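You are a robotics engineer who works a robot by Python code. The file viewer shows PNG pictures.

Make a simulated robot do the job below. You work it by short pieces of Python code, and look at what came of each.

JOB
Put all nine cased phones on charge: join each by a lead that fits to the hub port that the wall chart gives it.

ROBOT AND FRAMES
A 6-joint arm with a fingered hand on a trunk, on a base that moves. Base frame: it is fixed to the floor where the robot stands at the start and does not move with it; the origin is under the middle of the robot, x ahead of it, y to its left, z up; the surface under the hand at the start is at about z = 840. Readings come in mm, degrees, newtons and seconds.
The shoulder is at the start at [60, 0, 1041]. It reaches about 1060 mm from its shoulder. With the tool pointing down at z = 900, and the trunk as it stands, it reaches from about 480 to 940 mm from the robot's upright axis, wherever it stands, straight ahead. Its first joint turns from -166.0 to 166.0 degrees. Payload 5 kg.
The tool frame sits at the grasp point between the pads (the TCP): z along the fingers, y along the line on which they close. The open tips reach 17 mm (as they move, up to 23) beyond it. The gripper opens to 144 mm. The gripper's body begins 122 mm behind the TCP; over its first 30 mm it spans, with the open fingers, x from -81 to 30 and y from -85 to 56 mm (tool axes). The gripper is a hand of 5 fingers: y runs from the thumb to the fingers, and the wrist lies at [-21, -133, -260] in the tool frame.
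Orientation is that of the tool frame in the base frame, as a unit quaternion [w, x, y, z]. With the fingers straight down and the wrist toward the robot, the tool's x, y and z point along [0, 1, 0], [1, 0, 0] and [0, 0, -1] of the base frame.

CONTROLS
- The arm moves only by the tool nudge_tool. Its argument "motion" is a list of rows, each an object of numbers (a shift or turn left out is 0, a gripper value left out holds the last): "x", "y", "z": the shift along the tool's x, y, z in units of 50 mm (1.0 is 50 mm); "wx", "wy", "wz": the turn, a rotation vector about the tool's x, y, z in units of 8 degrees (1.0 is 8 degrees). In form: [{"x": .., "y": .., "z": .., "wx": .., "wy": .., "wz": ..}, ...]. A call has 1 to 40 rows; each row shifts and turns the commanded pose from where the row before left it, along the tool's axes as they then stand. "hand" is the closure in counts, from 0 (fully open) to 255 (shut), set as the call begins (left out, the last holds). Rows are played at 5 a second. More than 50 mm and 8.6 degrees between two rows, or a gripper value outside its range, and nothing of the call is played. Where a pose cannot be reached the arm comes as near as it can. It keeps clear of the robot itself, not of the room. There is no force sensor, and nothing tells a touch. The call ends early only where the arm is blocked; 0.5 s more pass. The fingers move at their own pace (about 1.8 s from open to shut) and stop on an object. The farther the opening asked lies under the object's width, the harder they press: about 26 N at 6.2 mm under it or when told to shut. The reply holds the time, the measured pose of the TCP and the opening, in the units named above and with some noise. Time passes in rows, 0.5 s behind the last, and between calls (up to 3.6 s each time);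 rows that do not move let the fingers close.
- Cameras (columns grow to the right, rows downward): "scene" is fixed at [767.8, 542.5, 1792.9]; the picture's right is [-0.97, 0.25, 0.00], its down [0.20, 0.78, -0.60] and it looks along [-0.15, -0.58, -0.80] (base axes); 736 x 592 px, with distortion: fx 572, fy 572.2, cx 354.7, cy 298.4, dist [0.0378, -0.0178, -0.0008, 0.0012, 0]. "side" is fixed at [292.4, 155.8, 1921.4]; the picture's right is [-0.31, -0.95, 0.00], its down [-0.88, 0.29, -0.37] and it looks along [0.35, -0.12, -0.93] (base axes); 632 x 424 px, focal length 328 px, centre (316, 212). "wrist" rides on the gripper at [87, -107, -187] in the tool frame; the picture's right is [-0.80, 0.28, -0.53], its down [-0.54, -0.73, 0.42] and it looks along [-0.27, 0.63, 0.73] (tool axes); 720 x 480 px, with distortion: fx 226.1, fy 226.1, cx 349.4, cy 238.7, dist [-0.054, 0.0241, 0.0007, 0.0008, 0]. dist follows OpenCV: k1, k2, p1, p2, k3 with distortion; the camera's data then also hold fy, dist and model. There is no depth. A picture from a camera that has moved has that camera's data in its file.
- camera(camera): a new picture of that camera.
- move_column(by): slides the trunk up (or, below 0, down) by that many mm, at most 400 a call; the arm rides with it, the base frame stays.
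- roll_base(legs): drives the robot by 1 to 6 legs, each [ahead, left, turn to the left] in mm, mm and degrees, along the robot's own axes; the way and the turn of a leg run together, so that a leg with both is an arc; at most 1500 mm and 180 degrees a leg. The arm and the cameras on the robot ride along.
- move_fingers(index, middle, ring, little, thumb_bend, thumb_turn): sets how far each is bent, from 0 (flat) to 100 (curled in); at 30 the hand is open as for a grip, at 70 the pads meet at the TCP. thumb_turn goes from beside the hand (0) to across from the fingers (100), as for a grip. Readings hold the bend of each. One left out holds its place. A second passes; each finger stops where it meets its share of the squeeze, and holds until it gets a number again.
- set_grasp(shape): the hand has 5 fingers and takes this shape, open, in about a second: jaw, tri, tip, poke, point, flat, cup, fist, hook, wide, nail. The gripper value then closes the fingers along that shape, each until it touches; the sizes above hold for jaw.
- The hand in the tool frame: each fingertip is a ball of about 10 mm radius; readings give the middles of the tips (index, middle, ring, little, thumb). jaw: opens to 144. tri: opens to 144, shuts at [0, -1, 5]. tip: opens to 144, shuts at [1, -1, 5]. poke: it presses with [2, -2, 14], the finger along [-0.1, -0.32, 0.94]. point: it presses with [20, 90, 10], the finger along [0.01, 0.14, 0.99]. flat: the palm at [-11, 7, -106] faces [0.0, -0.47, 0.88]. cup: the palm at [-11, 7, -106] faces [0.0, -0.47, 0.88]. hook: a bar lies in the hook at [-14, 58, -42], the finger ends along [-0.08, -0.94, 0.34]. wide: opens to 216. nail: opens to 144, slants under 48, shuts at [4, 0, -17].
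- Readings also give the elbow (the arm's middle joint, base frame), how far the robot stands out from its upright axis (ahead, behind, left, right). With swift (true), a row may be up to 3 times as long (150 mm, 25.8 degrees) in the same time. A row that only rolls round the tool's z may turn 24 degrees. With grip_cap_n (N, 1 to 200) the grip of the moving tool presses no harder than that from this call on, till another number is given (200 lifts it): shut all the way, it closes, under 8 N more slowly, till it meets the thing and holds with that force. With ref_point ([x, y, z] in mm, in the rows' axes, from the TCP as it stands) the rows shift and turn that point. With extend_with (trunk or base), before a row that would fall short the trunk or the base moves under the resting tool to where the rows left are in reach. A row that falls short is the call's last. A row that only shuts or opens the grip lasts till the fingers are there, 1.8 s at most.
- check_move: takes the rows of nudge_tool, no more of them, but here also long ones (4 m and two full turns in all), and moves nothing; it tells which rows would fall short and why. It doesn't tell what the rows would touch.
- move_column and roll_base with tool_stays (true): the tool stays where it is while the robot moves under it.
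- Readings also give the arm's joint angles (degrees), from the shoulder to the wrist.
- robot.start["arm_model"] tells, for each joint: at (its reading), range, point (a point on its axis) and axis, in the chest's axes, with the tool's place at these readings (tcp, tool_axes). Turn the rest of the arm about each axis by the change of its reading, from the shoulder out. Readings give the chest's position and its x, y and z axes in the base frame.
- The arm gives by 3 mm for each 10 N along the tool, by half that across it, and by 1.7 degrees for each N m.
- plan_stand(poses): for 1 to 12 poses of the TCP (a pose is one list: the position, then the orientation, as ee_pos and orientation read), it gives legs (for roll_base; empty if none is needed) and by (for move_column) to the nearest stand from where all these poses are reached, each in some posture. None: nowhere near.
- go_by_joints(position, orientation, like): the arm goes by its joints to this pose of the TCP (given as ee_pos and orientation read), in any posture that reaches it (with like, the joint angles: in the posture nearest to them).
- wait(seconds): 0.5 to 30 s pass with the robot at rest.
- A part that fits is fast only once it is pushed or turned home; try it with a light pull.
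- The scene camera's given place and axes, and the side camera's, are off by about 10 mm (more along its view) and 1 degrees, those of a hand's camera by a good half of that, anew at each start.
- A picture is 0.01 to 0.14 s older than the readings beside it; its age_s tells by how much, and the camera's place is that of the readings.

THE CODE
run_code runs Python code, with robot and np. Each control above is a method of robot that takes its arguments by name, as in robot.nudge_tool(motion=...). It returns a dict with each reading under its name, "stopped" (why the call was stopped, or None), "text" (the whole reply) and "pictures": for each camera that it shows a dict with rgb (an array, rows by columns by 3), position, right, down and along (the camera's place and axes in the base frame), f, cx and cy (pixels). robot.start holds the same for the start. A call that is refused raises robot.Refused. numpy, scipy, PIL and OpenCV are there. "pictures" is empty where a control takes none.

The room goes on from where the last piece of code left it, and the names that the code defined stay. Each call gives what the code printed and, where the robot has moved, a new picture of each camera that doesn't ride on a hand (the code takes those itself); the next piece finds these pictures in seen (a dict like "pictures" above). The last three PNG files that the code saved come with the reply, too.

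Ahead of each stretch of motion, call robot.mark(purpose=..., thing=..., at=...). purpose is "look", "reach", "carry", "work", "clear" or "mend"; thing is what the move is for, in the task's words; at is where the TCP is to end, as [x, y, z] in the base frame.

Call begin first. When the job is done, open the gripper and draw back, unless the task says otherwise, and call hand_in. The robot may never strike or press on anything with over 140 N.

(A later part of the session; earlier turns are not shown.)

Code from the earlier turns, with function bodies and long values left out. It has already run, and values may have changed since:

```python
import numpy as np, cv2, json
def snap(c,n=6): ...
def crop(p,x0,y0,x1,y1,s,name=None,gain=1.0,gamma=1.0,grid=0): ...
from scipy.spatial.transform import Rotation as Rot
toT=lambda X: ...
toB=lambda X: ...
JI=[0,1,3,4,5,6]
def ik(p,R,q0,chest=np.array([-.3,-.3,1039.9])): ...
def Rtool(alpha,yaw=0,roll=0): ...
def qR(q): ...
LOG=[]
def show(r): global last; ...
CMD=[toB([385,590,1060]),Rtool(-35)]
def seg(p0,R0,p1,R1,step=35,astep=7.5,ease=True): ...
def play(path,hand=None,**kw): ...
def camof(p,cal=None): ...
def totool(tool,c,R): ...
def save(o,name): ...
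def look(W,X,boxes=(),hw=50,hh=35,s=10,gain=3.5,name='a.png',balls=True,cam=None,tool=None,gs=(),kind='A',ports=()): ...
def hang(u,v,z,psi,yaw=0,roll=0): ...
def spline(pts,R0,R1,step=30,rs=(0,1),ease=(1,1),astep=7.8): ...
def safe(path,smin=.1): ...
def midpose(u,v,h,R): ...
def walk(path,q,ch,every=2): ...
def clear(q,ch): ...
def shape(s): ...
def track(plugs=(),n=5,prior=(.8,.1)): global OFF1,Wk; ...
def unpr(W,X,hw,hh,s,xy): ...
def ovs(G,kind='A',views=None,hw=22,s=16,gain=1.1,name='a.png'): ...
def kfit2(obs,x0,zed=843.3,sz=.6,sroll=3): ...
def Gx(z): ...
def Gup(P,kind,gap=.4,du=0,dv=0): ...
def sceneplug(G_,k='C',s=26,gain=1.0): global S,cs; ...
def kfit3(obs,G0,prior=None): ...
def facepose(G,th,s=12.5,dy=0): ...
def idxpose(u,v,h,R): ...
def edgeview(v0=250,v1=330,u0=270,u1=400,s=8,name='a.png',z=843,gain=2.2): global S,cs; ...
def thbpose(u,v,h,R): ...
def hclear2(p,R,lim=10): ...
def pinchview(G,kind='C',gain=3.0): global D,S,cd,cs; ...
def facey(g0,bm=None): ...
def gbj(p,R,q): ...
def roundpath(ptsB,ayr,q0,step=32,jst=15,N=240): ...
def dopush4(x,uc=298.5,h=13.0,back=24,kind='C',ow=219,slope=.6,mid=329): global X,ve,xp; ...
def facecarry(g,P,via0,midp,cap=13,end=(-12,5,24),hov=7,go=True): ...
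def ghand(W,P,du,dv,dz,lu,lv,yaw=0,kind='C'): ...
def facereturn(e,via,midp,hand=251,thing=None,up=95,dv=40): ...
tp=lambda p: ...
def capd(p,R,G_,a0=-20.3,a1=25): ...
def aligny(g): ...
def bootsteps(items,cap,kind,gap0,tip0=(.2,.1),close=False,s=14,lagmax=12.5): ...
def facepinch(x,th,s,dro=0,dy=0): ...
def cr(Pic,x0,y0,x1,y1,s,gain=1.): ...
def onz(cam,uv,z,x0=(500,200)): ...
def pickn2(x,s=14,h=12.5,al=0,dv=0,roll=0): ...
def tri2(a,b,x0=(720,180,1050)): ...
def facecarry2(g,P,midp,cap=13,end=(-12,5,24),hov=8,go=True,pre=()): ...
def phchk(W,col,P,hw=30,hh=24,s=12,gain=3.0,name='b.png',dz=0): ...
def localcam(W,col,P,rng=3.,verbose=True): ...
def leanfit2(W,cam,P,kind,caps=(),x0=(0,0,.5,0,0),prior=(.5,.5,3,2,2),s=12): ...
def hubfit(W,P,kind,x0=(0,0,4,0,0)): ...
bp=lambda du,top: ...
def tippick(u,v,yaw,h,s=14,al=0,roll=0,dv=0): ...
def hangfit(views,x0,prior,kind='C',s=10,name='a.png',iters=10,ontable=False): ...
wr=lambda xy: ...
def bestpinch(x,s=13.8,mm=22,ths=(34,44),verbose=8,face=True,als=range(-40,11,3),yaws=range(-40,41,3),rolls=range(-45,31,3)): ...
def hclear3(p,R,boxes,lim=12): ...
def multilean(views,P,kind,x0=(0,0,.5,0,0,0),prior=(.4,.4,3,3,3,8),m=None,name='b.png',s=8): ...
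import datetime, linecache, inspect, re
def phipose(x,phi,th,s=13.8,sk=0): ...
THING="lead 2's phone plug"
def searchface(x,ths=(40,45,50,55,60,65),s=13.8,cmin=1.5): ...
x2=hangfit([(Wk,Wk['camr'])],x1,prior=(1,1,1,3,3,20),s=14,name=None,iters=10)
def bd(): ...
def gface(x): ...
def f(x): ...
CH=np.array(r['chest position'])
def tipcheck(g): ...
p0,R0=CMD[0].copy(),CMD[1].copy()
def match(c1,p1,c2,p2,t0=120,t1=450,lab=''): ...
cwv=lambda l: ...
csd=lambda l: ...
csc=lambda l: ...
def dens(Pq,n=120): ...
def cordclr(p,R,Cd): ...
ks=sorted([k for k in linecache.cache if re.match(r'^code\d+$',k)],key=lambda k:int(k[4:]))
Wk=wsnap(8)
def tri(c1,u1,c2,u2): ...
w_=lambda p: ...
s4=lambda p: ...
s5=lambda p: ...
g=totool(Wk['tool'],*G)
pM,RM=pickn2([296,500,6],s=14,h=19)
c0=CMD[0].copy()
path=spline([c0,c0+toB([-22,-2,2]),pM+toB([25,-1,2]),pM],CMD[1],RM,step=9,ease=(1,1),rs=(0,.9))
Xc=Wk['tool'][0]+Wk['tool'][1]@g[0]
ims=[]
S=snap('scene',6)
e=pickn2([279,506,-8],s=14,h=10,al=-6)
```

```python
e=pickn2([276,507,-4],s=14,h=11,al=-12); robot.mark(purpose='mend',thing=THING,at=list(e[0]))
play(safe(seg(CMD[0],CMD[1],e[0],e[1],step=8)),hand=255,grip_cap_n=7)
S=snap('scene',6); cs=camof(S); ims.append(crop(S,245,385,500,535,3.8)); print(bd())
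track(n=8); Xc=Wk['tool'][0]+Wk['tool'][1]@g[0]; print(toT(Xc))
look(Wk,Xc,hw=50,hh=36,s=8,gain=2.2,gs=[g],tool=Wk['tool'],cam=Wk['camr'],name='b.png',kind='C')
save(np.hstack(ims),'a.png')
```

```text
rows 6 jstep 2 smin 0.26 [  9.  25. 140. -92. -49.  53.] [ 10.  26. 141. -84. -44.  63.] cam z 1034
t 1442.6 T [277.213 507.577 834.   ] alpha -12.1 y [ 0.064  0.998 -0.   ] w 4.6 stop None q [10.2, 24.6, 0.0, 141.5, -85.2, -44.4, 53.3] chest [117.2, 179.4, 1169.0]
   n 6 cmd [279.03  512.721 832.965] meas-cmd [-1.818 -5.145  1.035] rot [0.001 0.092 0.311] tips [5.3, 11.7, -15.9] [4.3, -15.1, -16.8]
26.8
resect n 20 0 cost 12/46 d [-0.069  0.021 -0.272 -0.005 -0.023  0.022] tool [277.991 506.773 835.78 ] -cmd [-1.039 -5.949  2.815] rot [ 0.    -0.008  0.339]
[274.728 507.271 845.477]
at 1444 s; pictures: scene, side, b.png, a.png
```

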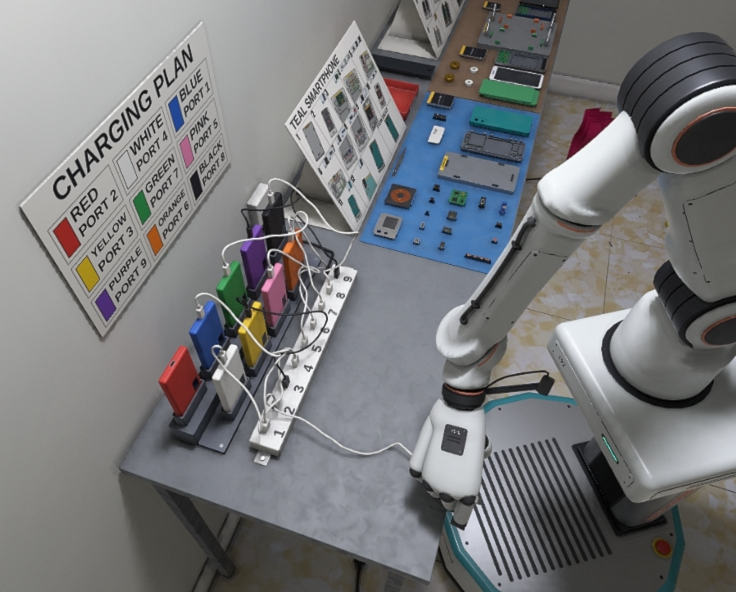

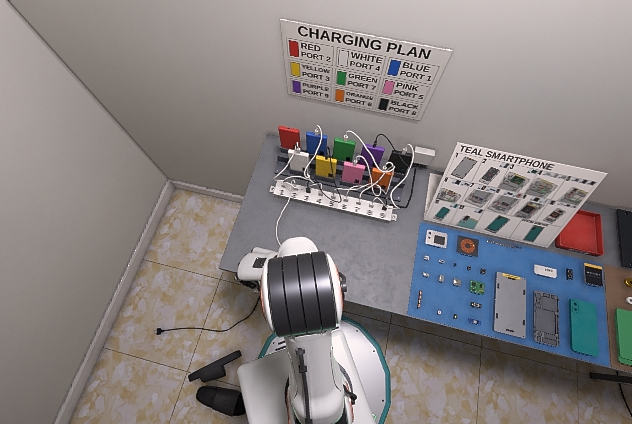

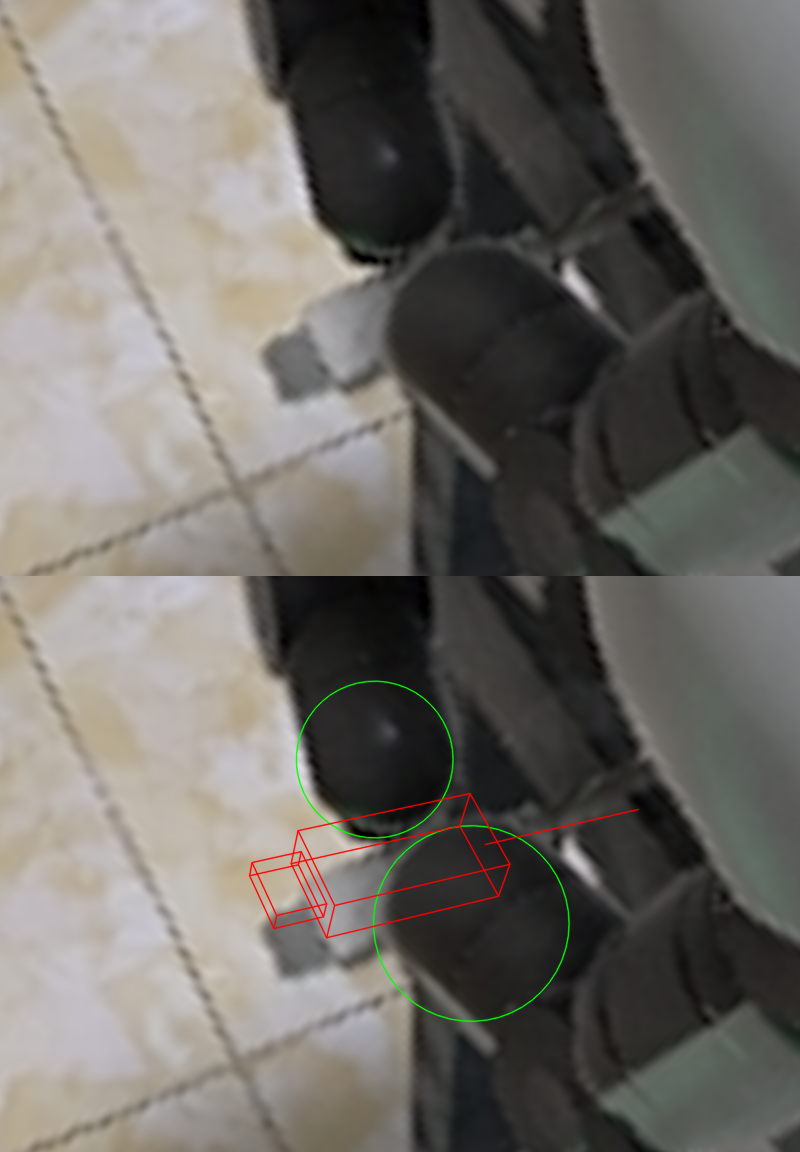

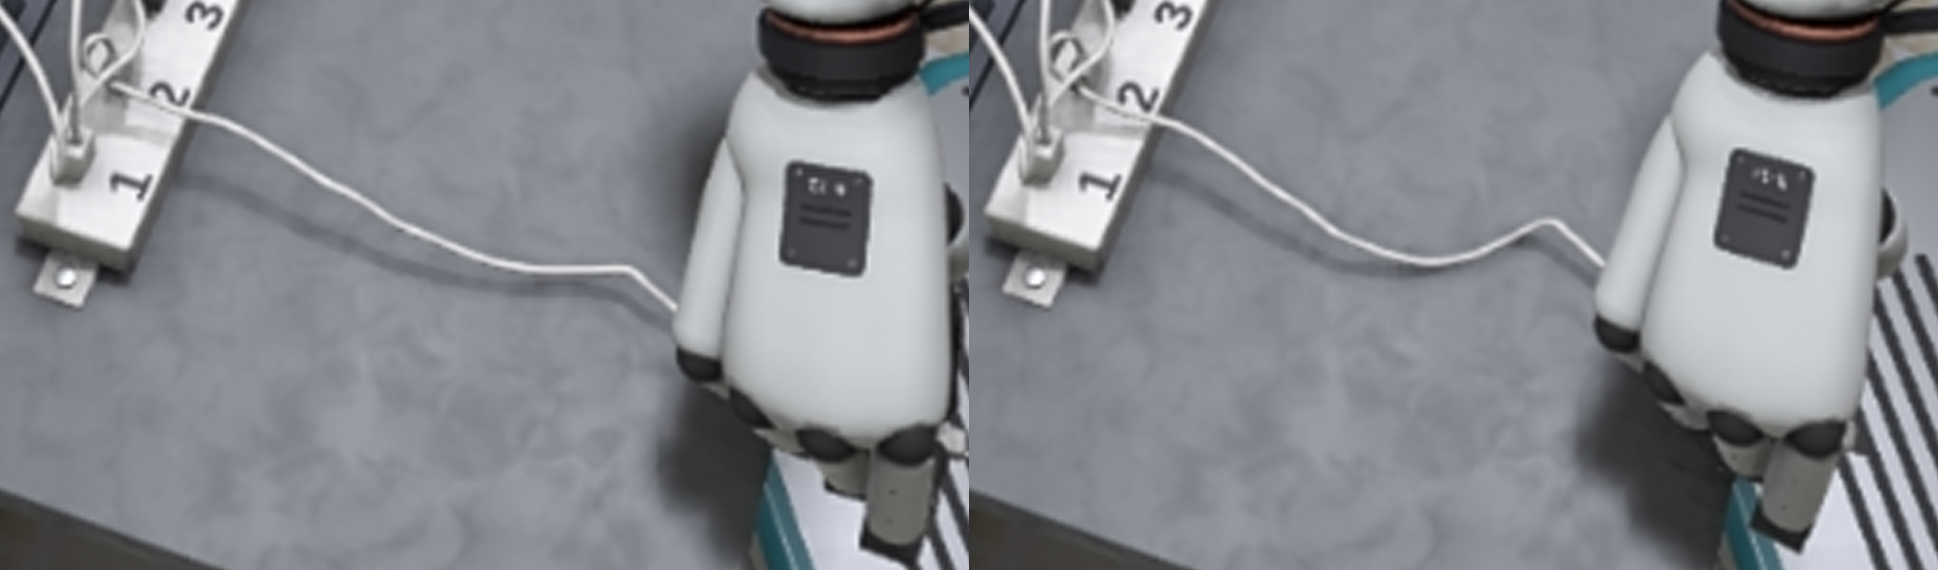

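```python
robot.mark(purpose='clear',thing=THING,at=list(CMD[0]+[0,0,40]))
play([tuple(CMD)]*2,hand=216,grip_cap_n=8)
OFF1=np.array([-1.3,-5.3,2.2]); ve=505; R1=Rtool(-16,0,0); e=midpose(300,ve,26,R1)
path=spline([CMD[0],CMD[0]+toB([0,0,16]),e[0]],CMD[1],R1,step=14,rs=(.2,1))
play(safe(path),hand=216)
S=snap('scene',12); cs=camof(S)
robot.mark(purpose='reach',thing=THING,at=list(e[0]))
shape('tip')
track(n=14); S=snap('scene',12); cs=camof(S); D=snap('side',10); cd=camof(D)
G=hang(283,503,832,28,10,0); X=G[0]
ovs(G,'C')
look(Wk,X,hw=40,hh=32,s=11,gain=1.9,gs=[totool(Wk['tool'],*G)],tool=Wk['tool'],cam=Wk['camr'],name='b.png',kind='C')
```

```text
t 1445.7 T [277.129 507.522 834.1  ] alpha -12.0 y [0.063 0.998 0.001] w 22.2 stop None q [10.2, 24.6, 0.0, 141.6, -85.2, -44.4, 53.3] chest [117.1, 179.4, 1169.0]
   n 2 cmd [279.03  512.721 832.965] meas-cmd [-1.902 -5.199  1.135] rot [ 0.041 -0.015  0.415] tips [3.9, 21.9, -16.2] [3.0, -23.4, -17.6]
   rows 5 jstep 6 smin 0.26 [   9.   22.  134. -100.  -52.   55.] [ 12.  24. 142. -85. -44.  72.] cam z 1041
t 1447.2 T [301.56  507.125 870.5  ] alpha -16.1 y [-0.007  1.    -0.001] w 22.2 stop None q [12.6, 22.9, 0.0, 134.5, -101.1, -52.6, 72.4] chest [117.2, 179.3, 1169.0]
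   n 5 cmd [303.104 511.3   869.276] meas-cmd [-1.544 -4.175  1.224] rot [-0.036  0.149  0.415] tips [3.9, 21.9, -16.2] [3.0, -23.4, -17.6]
t 1448.1 T [301.644 507.179 870.5  ] alpha -16.0 y [-0.007  1.    -0.   ] w 134.3 stop None q [12.6, 22.9, 0.0, 134.5, -101.1, -52.5, 72.3] chest [117.2, 179.3, 1169.0]
resect n 18 0 cost 8/42 d [-0.108 -0.054 -0.157  0.017 -0.043  0.037] tool [301.355 505.666 871.659] -cmd [-1.749 -5.634  2.382] rot [-0.038  0.099  0.39 ]
at 1448 s; pictures: scene, side, a.png, b.png
```

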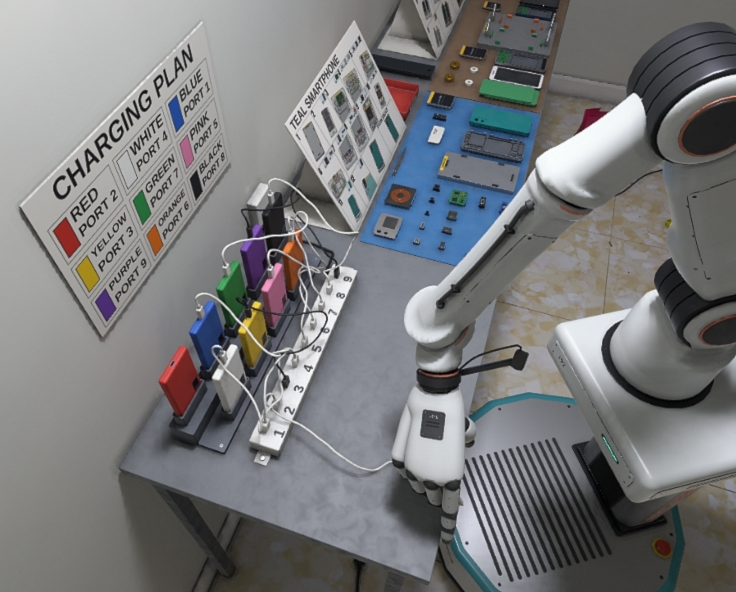

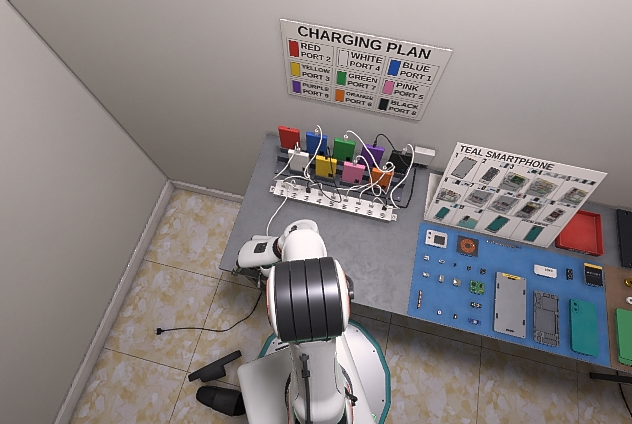

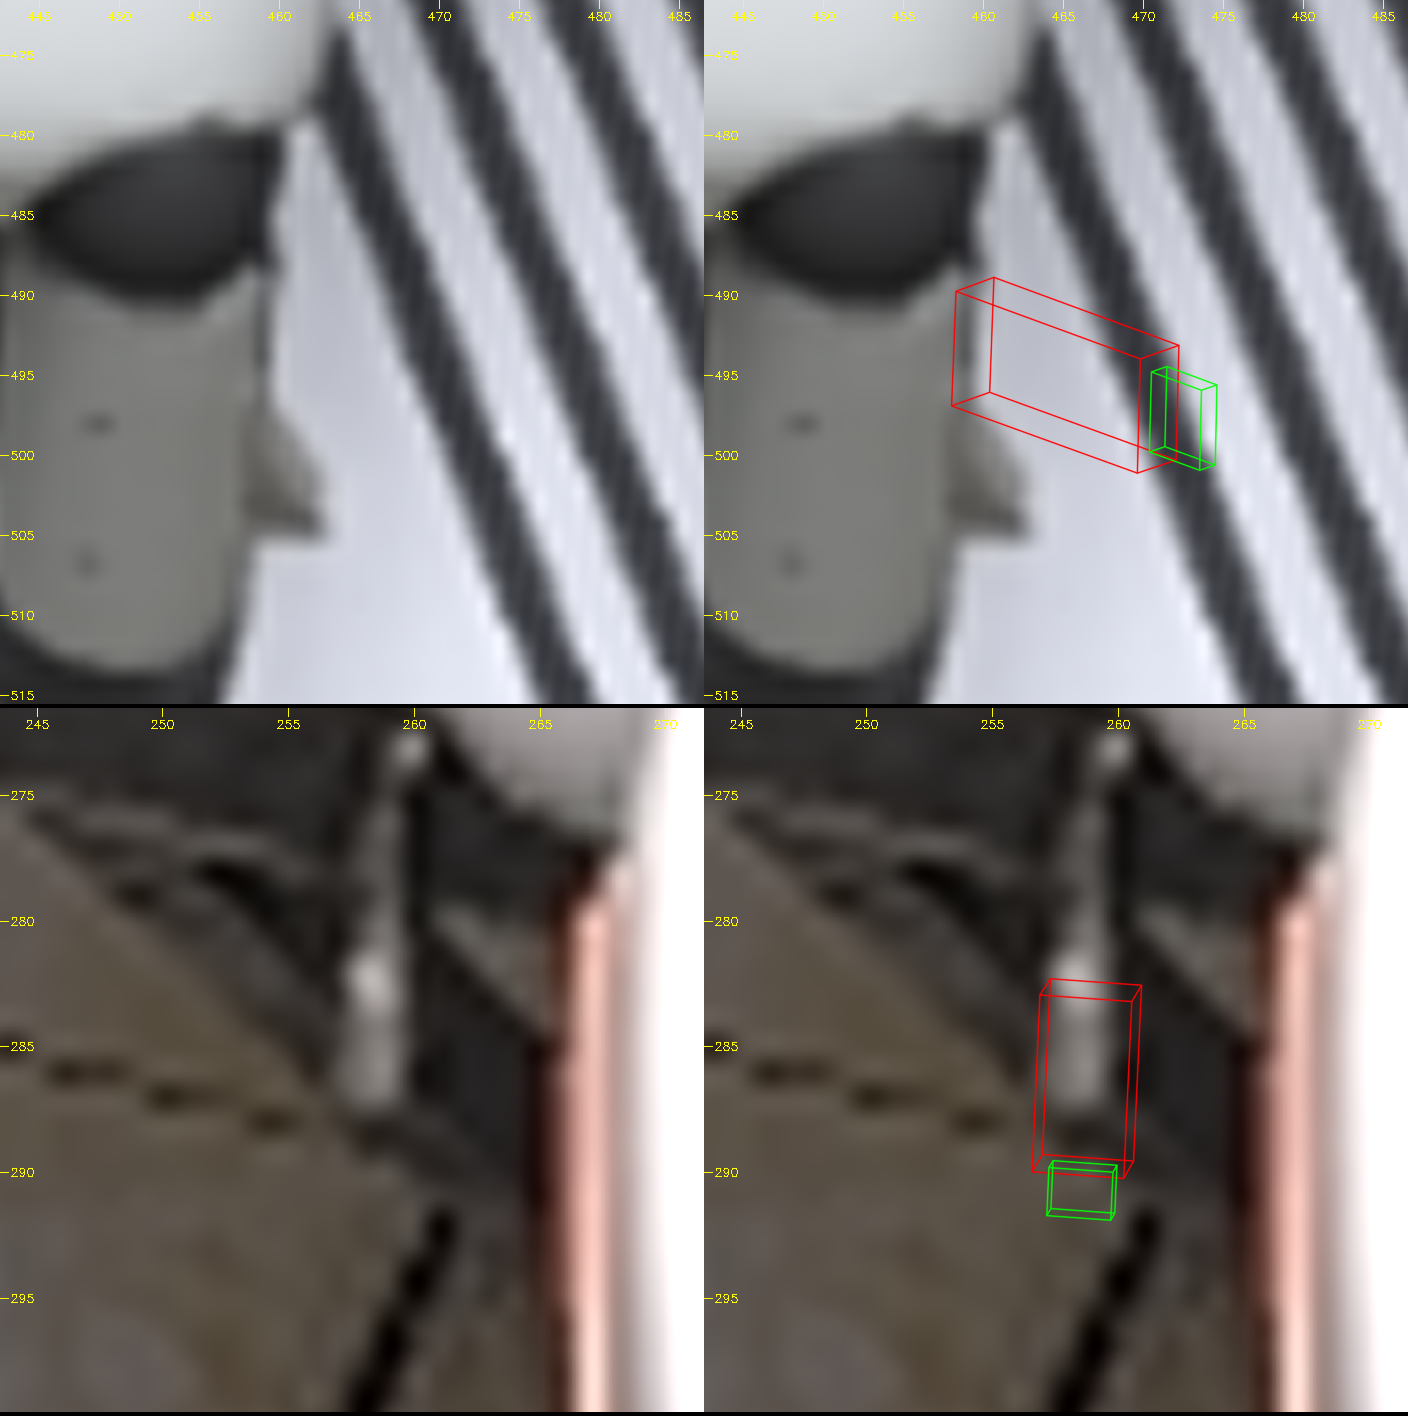

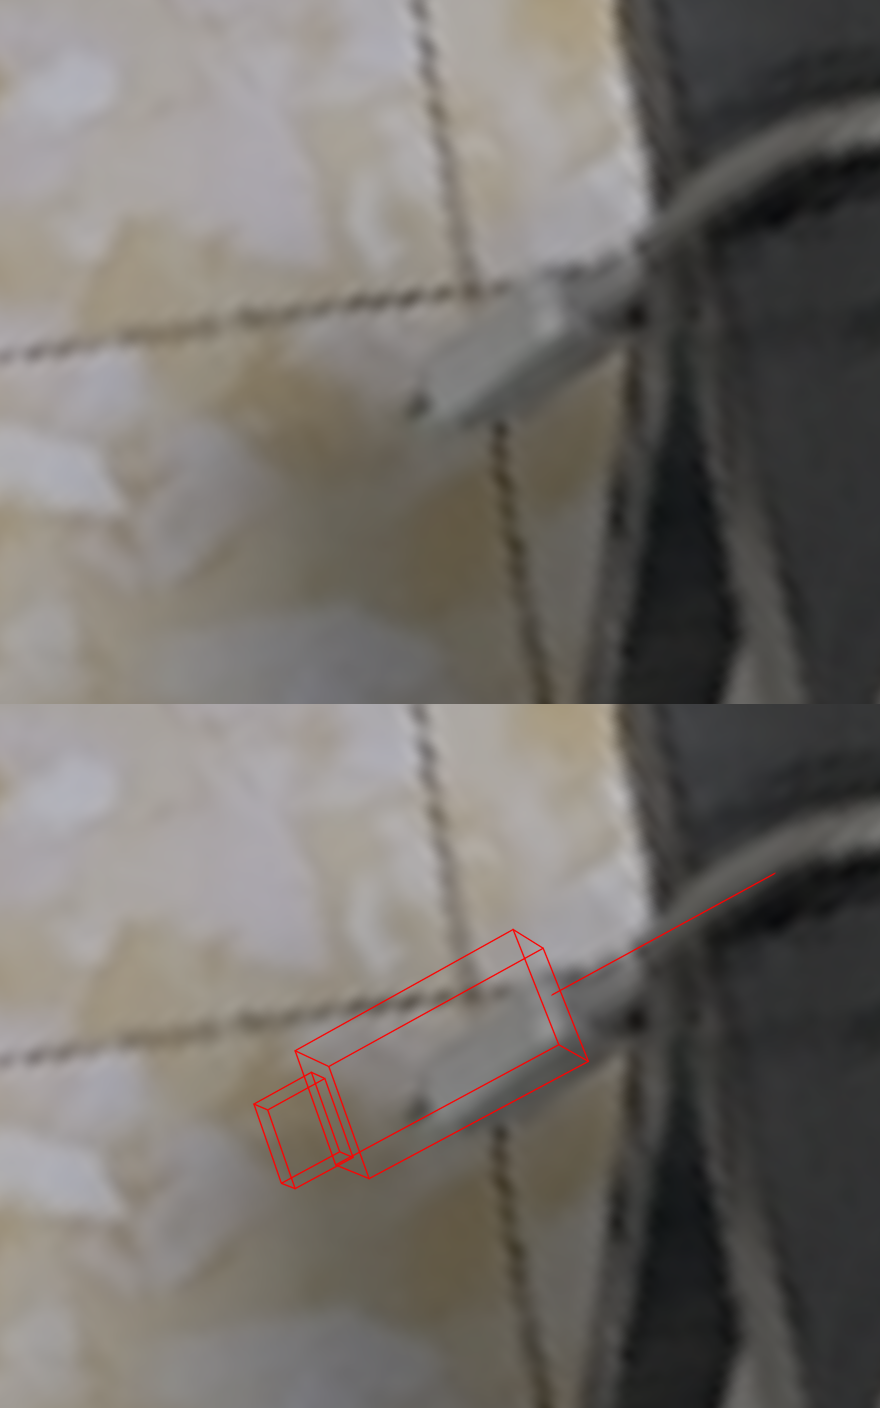

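```python
wr=lambda xy:np.ravel(unpr(Wk,X,40,32,11,xy))
obs=[(Wk['camr'],wr((575,312)),(11.9,0,0)),(Wk['camr'],wr((455,405)),(-11.9,0,0)),(cd,np.array([258.3,282.2]),(11.9,0,0)),(cd,np.array([258.2,286.8]),(-11.9,0,0)),(cs,np.array([460.3,504]),(-11.9,0,0))]
xk=kfit2(obs,[291,506,818,58,0,0],sz=1e3,sroll=1e4); outs=[]
for r0 in (45,70,90,110,135):
    xx=xk.copy(); xx[5]=r0; outs.append(hangfit([(Wk,Wk['camr']),(D,cd)],xx,prior=(1.5,1.5,2,5,8,25),s=12,name=None,iters=10))
x=outs[2]; G=hang(*x)
ovs(G,'C',hw=14,s=24,gain=1.3)
look(Wk,G[0],hw=24,hh=20,s=18,gain=2.6,gs=[totool(Wk['tool'],*G)],tool=Wk['tool'],cam=Wk['camr'],name='b.png',kind='C')
```

```text
kfit [291.  509.4 813.4  61.1  -5.    0. ] res [-0.  -0.1 -0.2 -0.1  0.4 -0.1  0.1 -0.4 -0.1  0. ] [0. 0.]
hangfit [290.7 509.5 813.6  61.1  -2.4  42.3] cost 1.94
hangfit [290.7 510.  813.8  61.8  -1.   87.2] cost 1.69
hangfit [291.2 510.1 814.4  60.9  -0.8  96.8] cost 1.68
hangfit [291.4 509.7 814.9  60.8   0.6 110.1] cost 1.55
hangfit [291.1 510.4 814.8  60.5  -4.8 124.1] cost 1.39
at 1448 s; pictures: a.png, b.png
```

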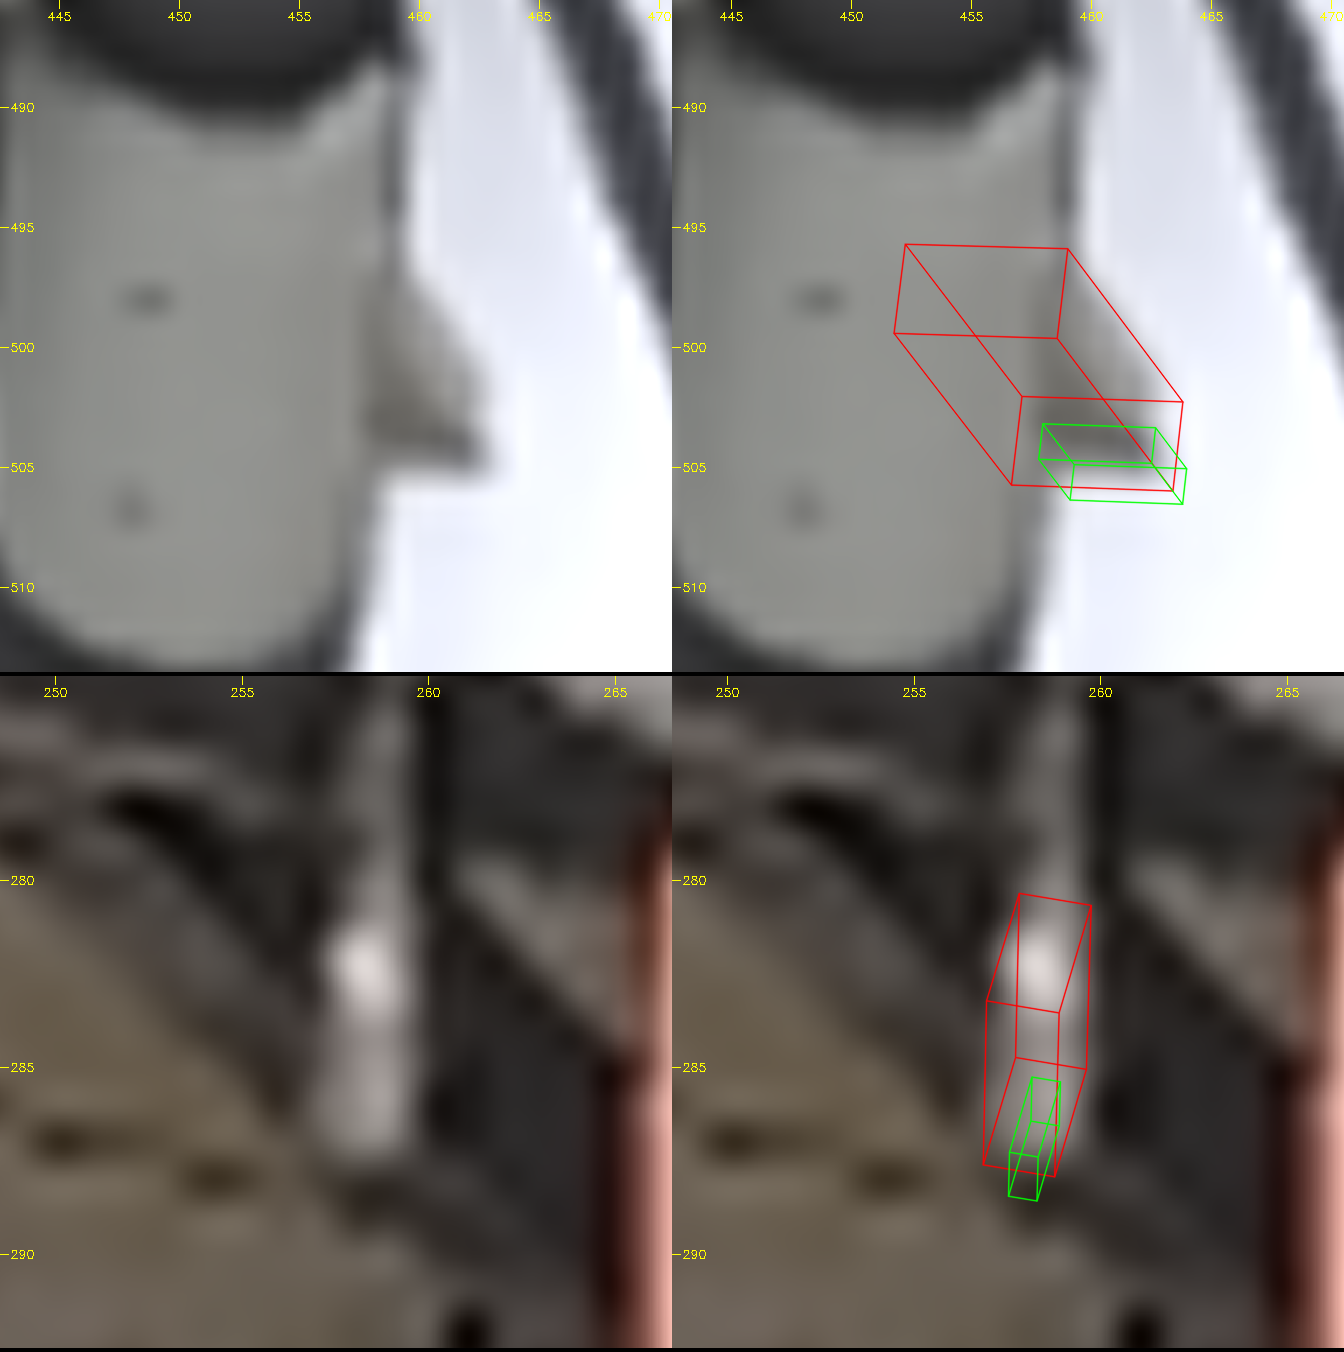

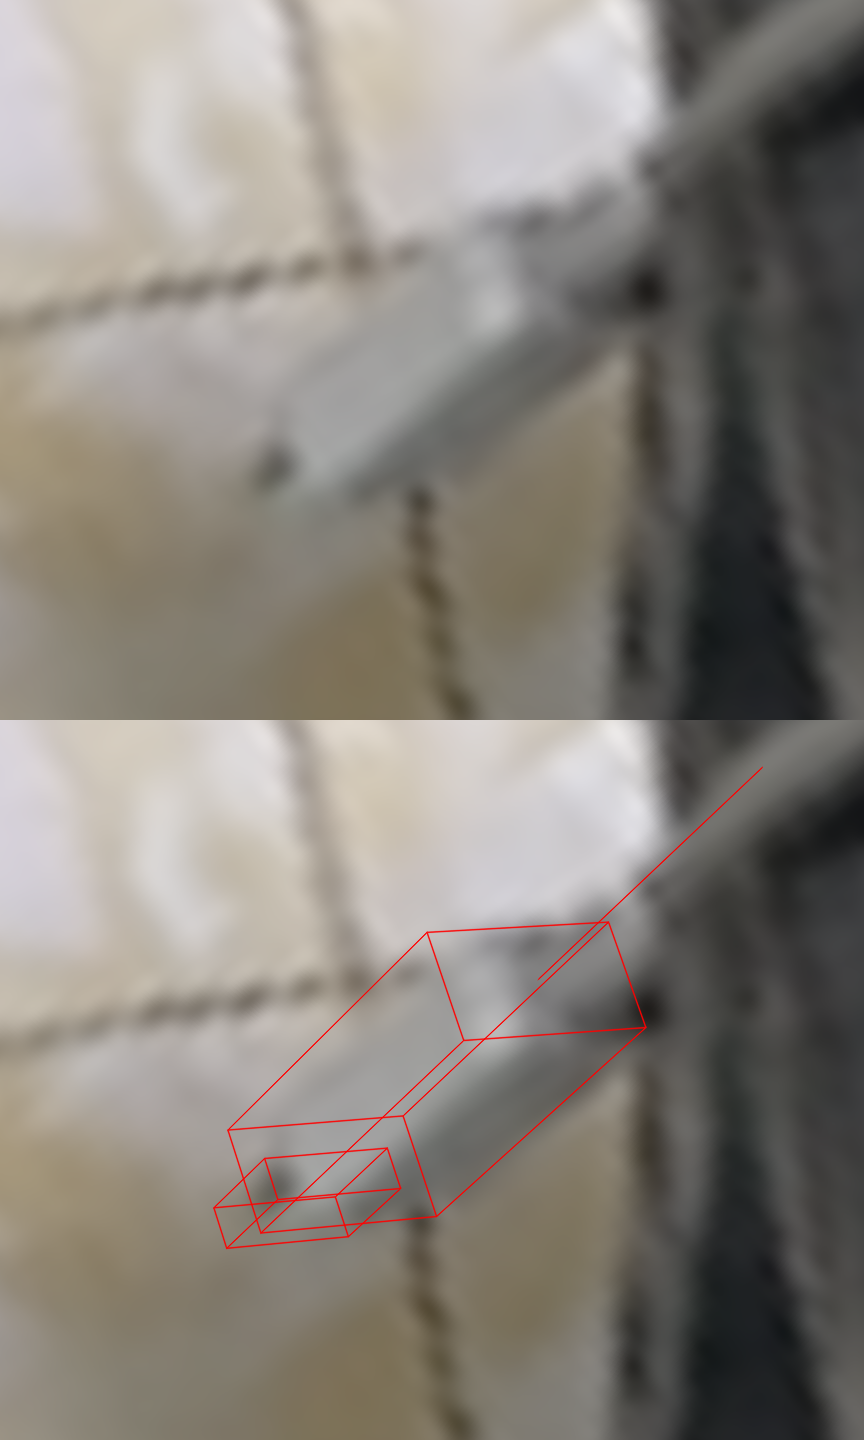

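```python
xx=outs[4].copy(); xx[5]=118; x=hangfit([(Wk,Wk['camr']),(D,cd),(S,cs)][:2],xx,prior=(1.5,1.5,2,5,8,25),s=14,name='a.png',iters=14); G=hang(*x)
OFF1=np.array([-1.5,-5.5,2.4]); qn=np.array(last['joint angles'],float)
for th in (32,38,44,50):
    for phi in (0,10,20,30):
        e=phipose(x,phi,th,14.3,0); q,er,sm=ik(*e,qn,CH); q2,_,sm2=ik(*e,qn,CH+toB([-69,-17,0]))
        print(th,phi,'mis %.0f'%np.degrees(np.arccos(abs(e[1][:,1]@G[1][:,2]))),hclear2(*e,7),q[JI].round(),round(sm,2),'| back',q2[JI][2].round(),round(sm2,2))
```

```text
hangfit [291.3 509.8 815.2  60.    1.9 110.6] cost 1.49
32 0 mis 21 {8: 2.8, 16: 3.9, 18: 2.2} [  6.  24. 145. -67. -38.  24.] 0.21 | back 134.0 0.22
32 10 mis 11 {8: -3.3, 16: 1.3, 18: -2.2} [ 11.  27. 143. -74. -47.  24.] 0.26 | back 131.0 0.28
32 20 mis 1 {8: -9.3, 16: -1.2, 18: -6.7} [ 14.  31. 139. -82. -55.  23.] 0.31 | back 127.0 0.33
32 30 mis 9 {8: -14.0, 9: 2.5, 16: -3.6, 18: -11.0} [ 17.  35. 135. -88. -63.  23.] 0.37 | back 123.0 0.38
38 0 mis 21 {8: 5.7, 16: 4.0, 18: 3.6} [  3.  22. 149. -52. -38.   9.] 0.21 | back 138.0 0.2
38 10 mis 11 {8: -0.4, 16: 1.4, 18: -0.9} [  9.  26. 147. -63. -47.  10.] 0.25 | back 136.0 0.26
38 20 mis 1 {8: -6.4, 16: -1.2, 18: -5.4} [ 15.  30. 143. -72. -55.  11.] 0.3 | back 132.0 0.31
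38 30 mis 9 {8: -12.1, 9: 1.7, 16: -3.5, 18: -9.8} [ 18.  34. 139. -81. -62.  12.] 0.35 | back 127.0 0.37
44 0 mis 21 {16: 4.1, 18: 4.9} [  0.  22. 153. -36. -41.  -6.] 0.22 | back 142.0 0.2
44 10 mis 11 {8: 2.5, 16: 1.5, 18: 0.4} [  8.  25. 151. -50. -49.  -3.] 0.25 | back 140.0 0.25
44 20 mis 1 {8: -3.4, 16: -1.1, 18: -4.2} [ 14.  29. 147. -62. -56.  -1.] 0.29 | back 136.0 0.3
44 30 mis 9 {8: -9.4, 9: 0.3, 16: -3.4, 18: -8.6} [ 19.  34. 143. -73. -63.   0.] 0.34 | back 131.0 0.35
50 0 mis 21 {16: 4.2, 18: 6.2} [ -4.  22. 156. -20. -46. -18.] 0.23 | back 146.0 0.22
50 10 mis 11 {8: 5.4, 16: 1.6, 18: 1.7} [  6.  26. 154. -36. -54. -15.] 0.25 | back 144.0 0.25
50 20 mis 1 {8: -0.6, 16: -1.0, 18: -2.9} [ 14.  30. 151. -52. -60. -13.] 0.28 | back 140.0 0.3
50 30 mis 9 {8: -6.7, 9: -0.4, 16: -3.3, 18: -7.4} [ 20.  35. 146. -65. -66. -11.] 0.33 | back 135.0 0.35
at 1448 s; pictures: a.png
```

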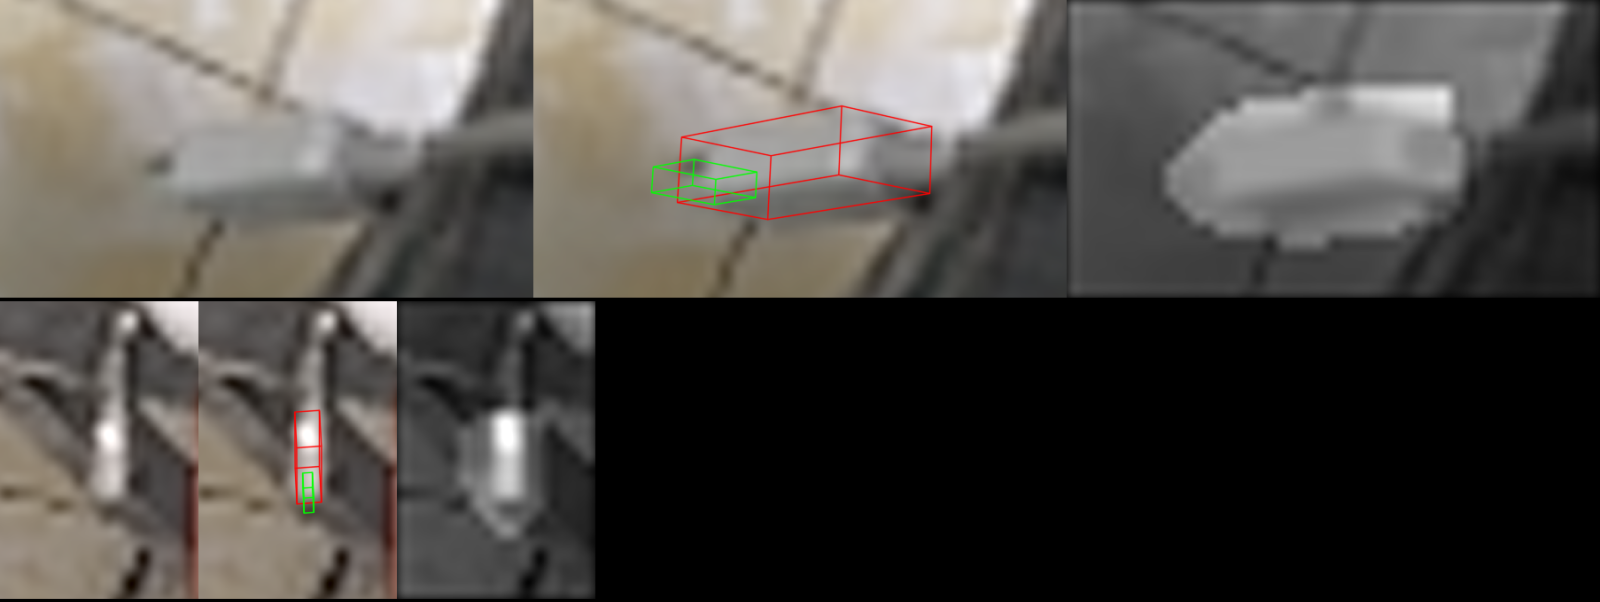

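```python
e=phipose(x,3,40,14.3,0); print(hclear2(*e,8)); pI,RI=p0.copy(),R0.copy()
for dz in (0,80,120,160):
    ch=CH+[0,0,dz]; q,er,sm=ik(*e,qn,ch); q2,er2,sm2=ik(pI,RI,np.array([-6,59,0,47,142.8,-88,-111.]),ch)
    r_=[]
    for mid,mp in (((42,-50,28),(612,490,1152)),):
        qq,e3,s3=ik(toB(mp),Rtool(*mid),np.array([0,10,0,125,30,-40,-40.]),ch); r_.append((qq[JI].round(),round(s3,2)))
    print(dz,q[JI].round(),round(sm,2),{k:int(v) for k,v in clear(q,ch).items() if v<100},'| red',q2[JI].round(),round(er2,3),round(sm2,2),'| mid',r_)
print([l['chest position'][2] for l in LOG[::150]], robot.start['chest position'])
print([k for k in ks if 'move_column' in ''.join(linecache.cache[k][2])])
```

```text
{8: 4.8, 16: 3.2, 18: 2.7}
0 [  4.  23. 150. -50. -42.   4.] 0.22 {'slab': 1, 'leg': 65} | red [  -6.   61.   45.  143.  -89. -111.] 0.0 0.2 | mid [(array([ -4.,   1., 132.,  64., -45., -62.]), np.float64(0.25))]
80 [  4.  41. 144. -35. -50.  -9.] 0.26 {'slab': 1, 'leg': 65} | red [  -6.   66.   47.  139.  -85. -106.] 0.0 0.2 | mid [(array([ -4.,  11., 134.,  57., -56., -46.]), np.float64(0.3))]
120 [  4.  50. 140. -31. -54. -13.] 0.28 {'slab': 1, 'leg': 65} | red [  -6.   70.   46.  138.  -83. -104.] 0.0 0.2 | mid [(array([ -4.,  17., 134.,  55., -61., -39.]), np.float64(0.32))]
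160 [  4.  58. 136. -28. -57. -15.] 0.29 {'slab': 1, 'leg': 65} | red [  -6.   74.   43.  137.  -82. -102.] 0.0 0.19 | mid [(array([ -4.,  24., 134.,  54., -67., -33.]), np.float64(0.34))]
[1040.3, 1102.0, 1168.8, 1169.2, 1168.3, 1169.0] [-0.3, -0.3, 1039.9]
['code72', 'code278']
at 1448 s; pictures: none, as the robot has not moved
```

```python
robot.mark(purpose='reach',thing=THING,at=list(e[0]))
r=show(robot.move_column(by=120,tool_stays=True)); print(r['stopped'],toT(np.array(r['ee_pos'])-CMD[0]),toT(np.degrees(Rot.from_matrix(qR(r['orientation'])@CMD[1].T).as_rotvec())))
CH=np.array(r['chest position']); LOG[-1]['cmd']=(CMD[0].copy(),CMD[1].copy())
track(n=6); qn=np.array(last['joint angles'],float)
e=phipose(x,2,40,14.3,0); ea=(e[0]-e[1][:,2]*20+toB([-2,0,0]),e[1]); c0=CMD[0].copy()
path=spline([c0,(c0+ea[0])/2+toB([-8,0,8]),ea[0]],CMD[1],e[1],step=8,rs=(0,.9),ease=(1,1))
print([min(hclear2(*p_,lim=99).values()) for p_ in path]); safe(path)
play([path[0]],hand=222,grip_cap_n=26); play(path[1:]+[path[-1]],hand=222)
track(n=16); S=snap('scene',12); cs=camof(S); D=snap('side',10); cd=camof(D)
for r0 in (95,110,125):
    xx=x.copy(); xx[5]=r0; x_=hangfit([(Wk,Wk['camr'])],xx,prior=(1,1,1.2,4,6,25),s=14,name='a.png' if r0==110 else None,iters=12)
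    if r0==110: x2=x_
G=hang(*x2)
look(Wk,G[0],hw=26,hh=24,s=16,gain=2.6,gs=[totool(Wk['tool'],*G)],tool=Wk['tool'],cam=Wk['camr'],name='b.png',kind='C')
```

```text
t 1449.0 T [301.866 507.204 870.1  ] alpha -16.0 y [-0.007  1.    -0.   ] w 143.9 stop None q [12.6, 24.9, 0.0, 134.1, -99.8, -51.7, 70.0] chest [116.5, 181.6, 1180.7]
None [-1.237 -4.096  0.824] [-0.003  0.04   0.41 ]
resect n 18 0 cost 8/42 d [-0.105 -0.037 -0.18   0.014 -0.048  0.032] tool [301.501 505.736 871.215] -cmd [-1.603 -5.564  1.938] rot [-0.055  0.136  0.38 ]
[16.9, 18.0, 18.4, 15.5, 11.9, 9.7, 8.9]
   rows 7 jstep 16 smin 0.21 [  3.  19. 136. -97. -49.   6.] [ 12.  24. 152. -50. -39.  66.] cam z 1007
Traceback (most recent call last):
  File "code878", line 7, in <module>
    print([min(hclear2(*p_,lim=99).values()) for p_ in path]); safe(path)
                                                               ~~~~^^^^^^
  File "code235", line 10, in safe
    assert (Q[:,JI]>lim[JI,0]+2).all() and (Q[:,JI]<lim[JI,1]-2).all(),'limit'
           ^^^^^^^^^^^^^^^^^^^^^^^^^^^^^^^^^^^^^^^^^^^^^^^^^^^^^^^^^^^
AssertionError: limit
at 1449 s; pictures: scene, side
```

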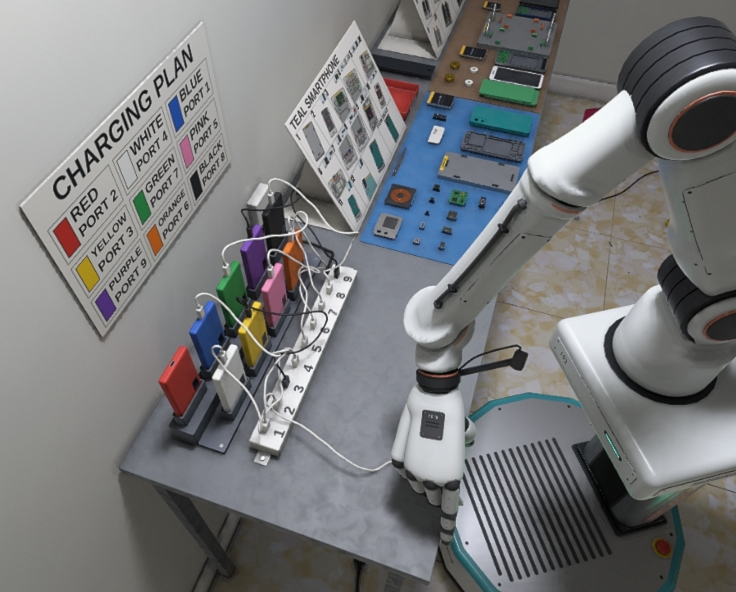

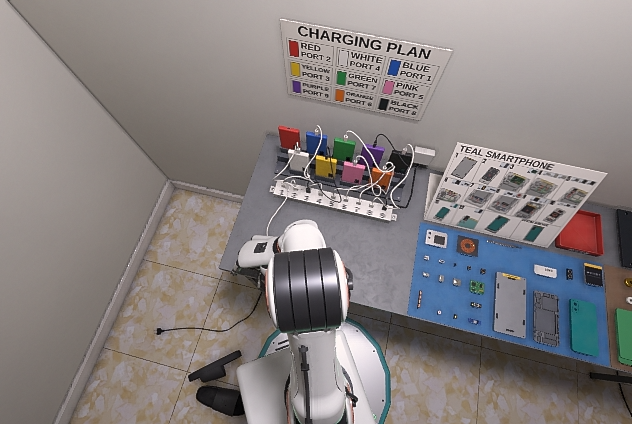

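```python
b0=np.array(last['robot x, y, heading']); d=toB([-68,-22,0]); leg=[float(d[0]),float(d[1]),0.]
robot.mark(purpose='reach',thing=THING,at=list(e[0]))
r=show(robot.roll_base(legs=[leg],tool_stays=True)); print(r['stopped'],r['robot x, y, heading'],toT(np.array(r['ee_pos'])-CMD[0]),toT(np.degrees(Rot.from_matrix(qR(r['orientation'])@CMD[1].T).as_rotvec())))
CH=np.array(r['chest position']); LOG[-1]['cmd']=(CMD[0].copy(),CMD[1].copy()); print(toT(CH))
track(n=8); qn=np.array(last['joint angles'],float)
CMD[1]=Wk['tool'][1].copy()
e=phipose(x,2,40,14.3,0); ea=(e[0]-e[1][:,2]*20+toB([-2,0,0]),e[1]); c0=CMD[0].copy()
path=spline([c0,(c0+ea[0])/2+toB([-8,0,8]),ea[0]],CMD[1],e[1],step=8,rs=(0,.9),ease=(1,1))
print([min(hclear2(*p_,lim=99).values()) for p_ in path]); safe(path)
play([path[0]]*2,hand=222,grip_cap_n=26); play(path[1:]+[path[-1]],hand=222)
track(n=16); S=snap('scene',12); cs=camof(S); D=snap('side',10); cd=camof(D)
for r0 in (95,110,125):
    xx=x.copy(); xx[5]=r0; x_=hangfit([(Wk,Wk['camr'])],xx,prior=(1,1,1.2,4,6,25),s=14,name='a.png' if r0==110 else None,iters=12)
    if r0==110: x2=x_
G=hang(*x2)
look(Wk,G[0],hw=26,hh=24,s=16,gain=2.6,gs=[totool(Wk['tool'],*G)],tool=Wk['tool'],cam=Wk['camr'],name='b.png',kind='C')
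```

```text
t 1451.3 T [301.896 507.342 870.1  ] alpha -16.0 y [-0.007  1.    -0.   ] w 143.9 stop None q [12.9, 31.2, 0.0, 121.6, -104.5, -55.2, 78.7] chest [47.5, 197.9, 1179.7]
None [49.5, 197.9, -0.3] [-1.208 -3.958  0.824] [-0.003  0.04   0.41 ]
[ -67.573  191.975 1179.7  ]
resect n 18 0 cost 8/42 d [-0.103 -0.063 -0.158  0.018 -0.041  0.032] tool [301.486 505.871 871.229] -cmd [-1.618 -5.429  1.952] rot [-0.053  0.112  0.4  ]
[16.9, 17.9, 18.4, 15.5, 11.9, 9.7, 8.9]
   rows 7 jstep 15 smin 0.21 [   5.   24.  123. -103.  -53.   16.] [ 12.  30. 140. -62. -37.  75.] cam z 1007
t 1452.2 T [298.483 507.279 871.   ] alpha -14.1 y [-0.006  1.     0.001] w 96.1 stop None q [12.4, 29.8, 0.0, 123.7, -103.1, -52.8, 75.2] chest [47.6, 197.9, 1179.7]
   n 2 cmd [299.345 511.747 868.433] meas-cmd [-0.862 -4.468  2.567] rot [-0.029  0.207 -0.29 ] tips [0.3, 55.2, 6.0] [0.3, -61.2, 4.2]
t 1454.1 T [286.755 511.604 843.1  ] alpha 10.2 y [-0.064  0.998  0.02 ] w 16.2 stop None q [5.9, 24.4, 0.0, 140.9, -62.5, -37.8, 16.0] chest [47.3, 198.1, 1179.7]
   n 7 cmd [288.542 515.572 839.896] meas-cmd [-1.787 -3.968  3.204] rot [ 0.149 -0.257  0.083] tips [1.2, 18.1, 6.3] [-0.2, -19.6, 4.2]
resect n 21 1 cost 18/59 d [-0.324  0.666  0.13  -0.028 -0.014 -0.   ] tool [286.233 511.048 841.668] -cmd [-2.309 -4.524  1.772] rot [ 0.105 -0.078  0.007]
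hangfit [292.1 510.2 816.2  60.7   0.5  98.8] cost 1.38
hangfit [292.1 510.1 816.2  60.9   0.7  99.9] cost 1.50
hangfit [290.7 510.8 816.5  61.2  -0.1 128.3] cost 1.75
at 1454 s; pictures: scene, side, a.png, b.png
```

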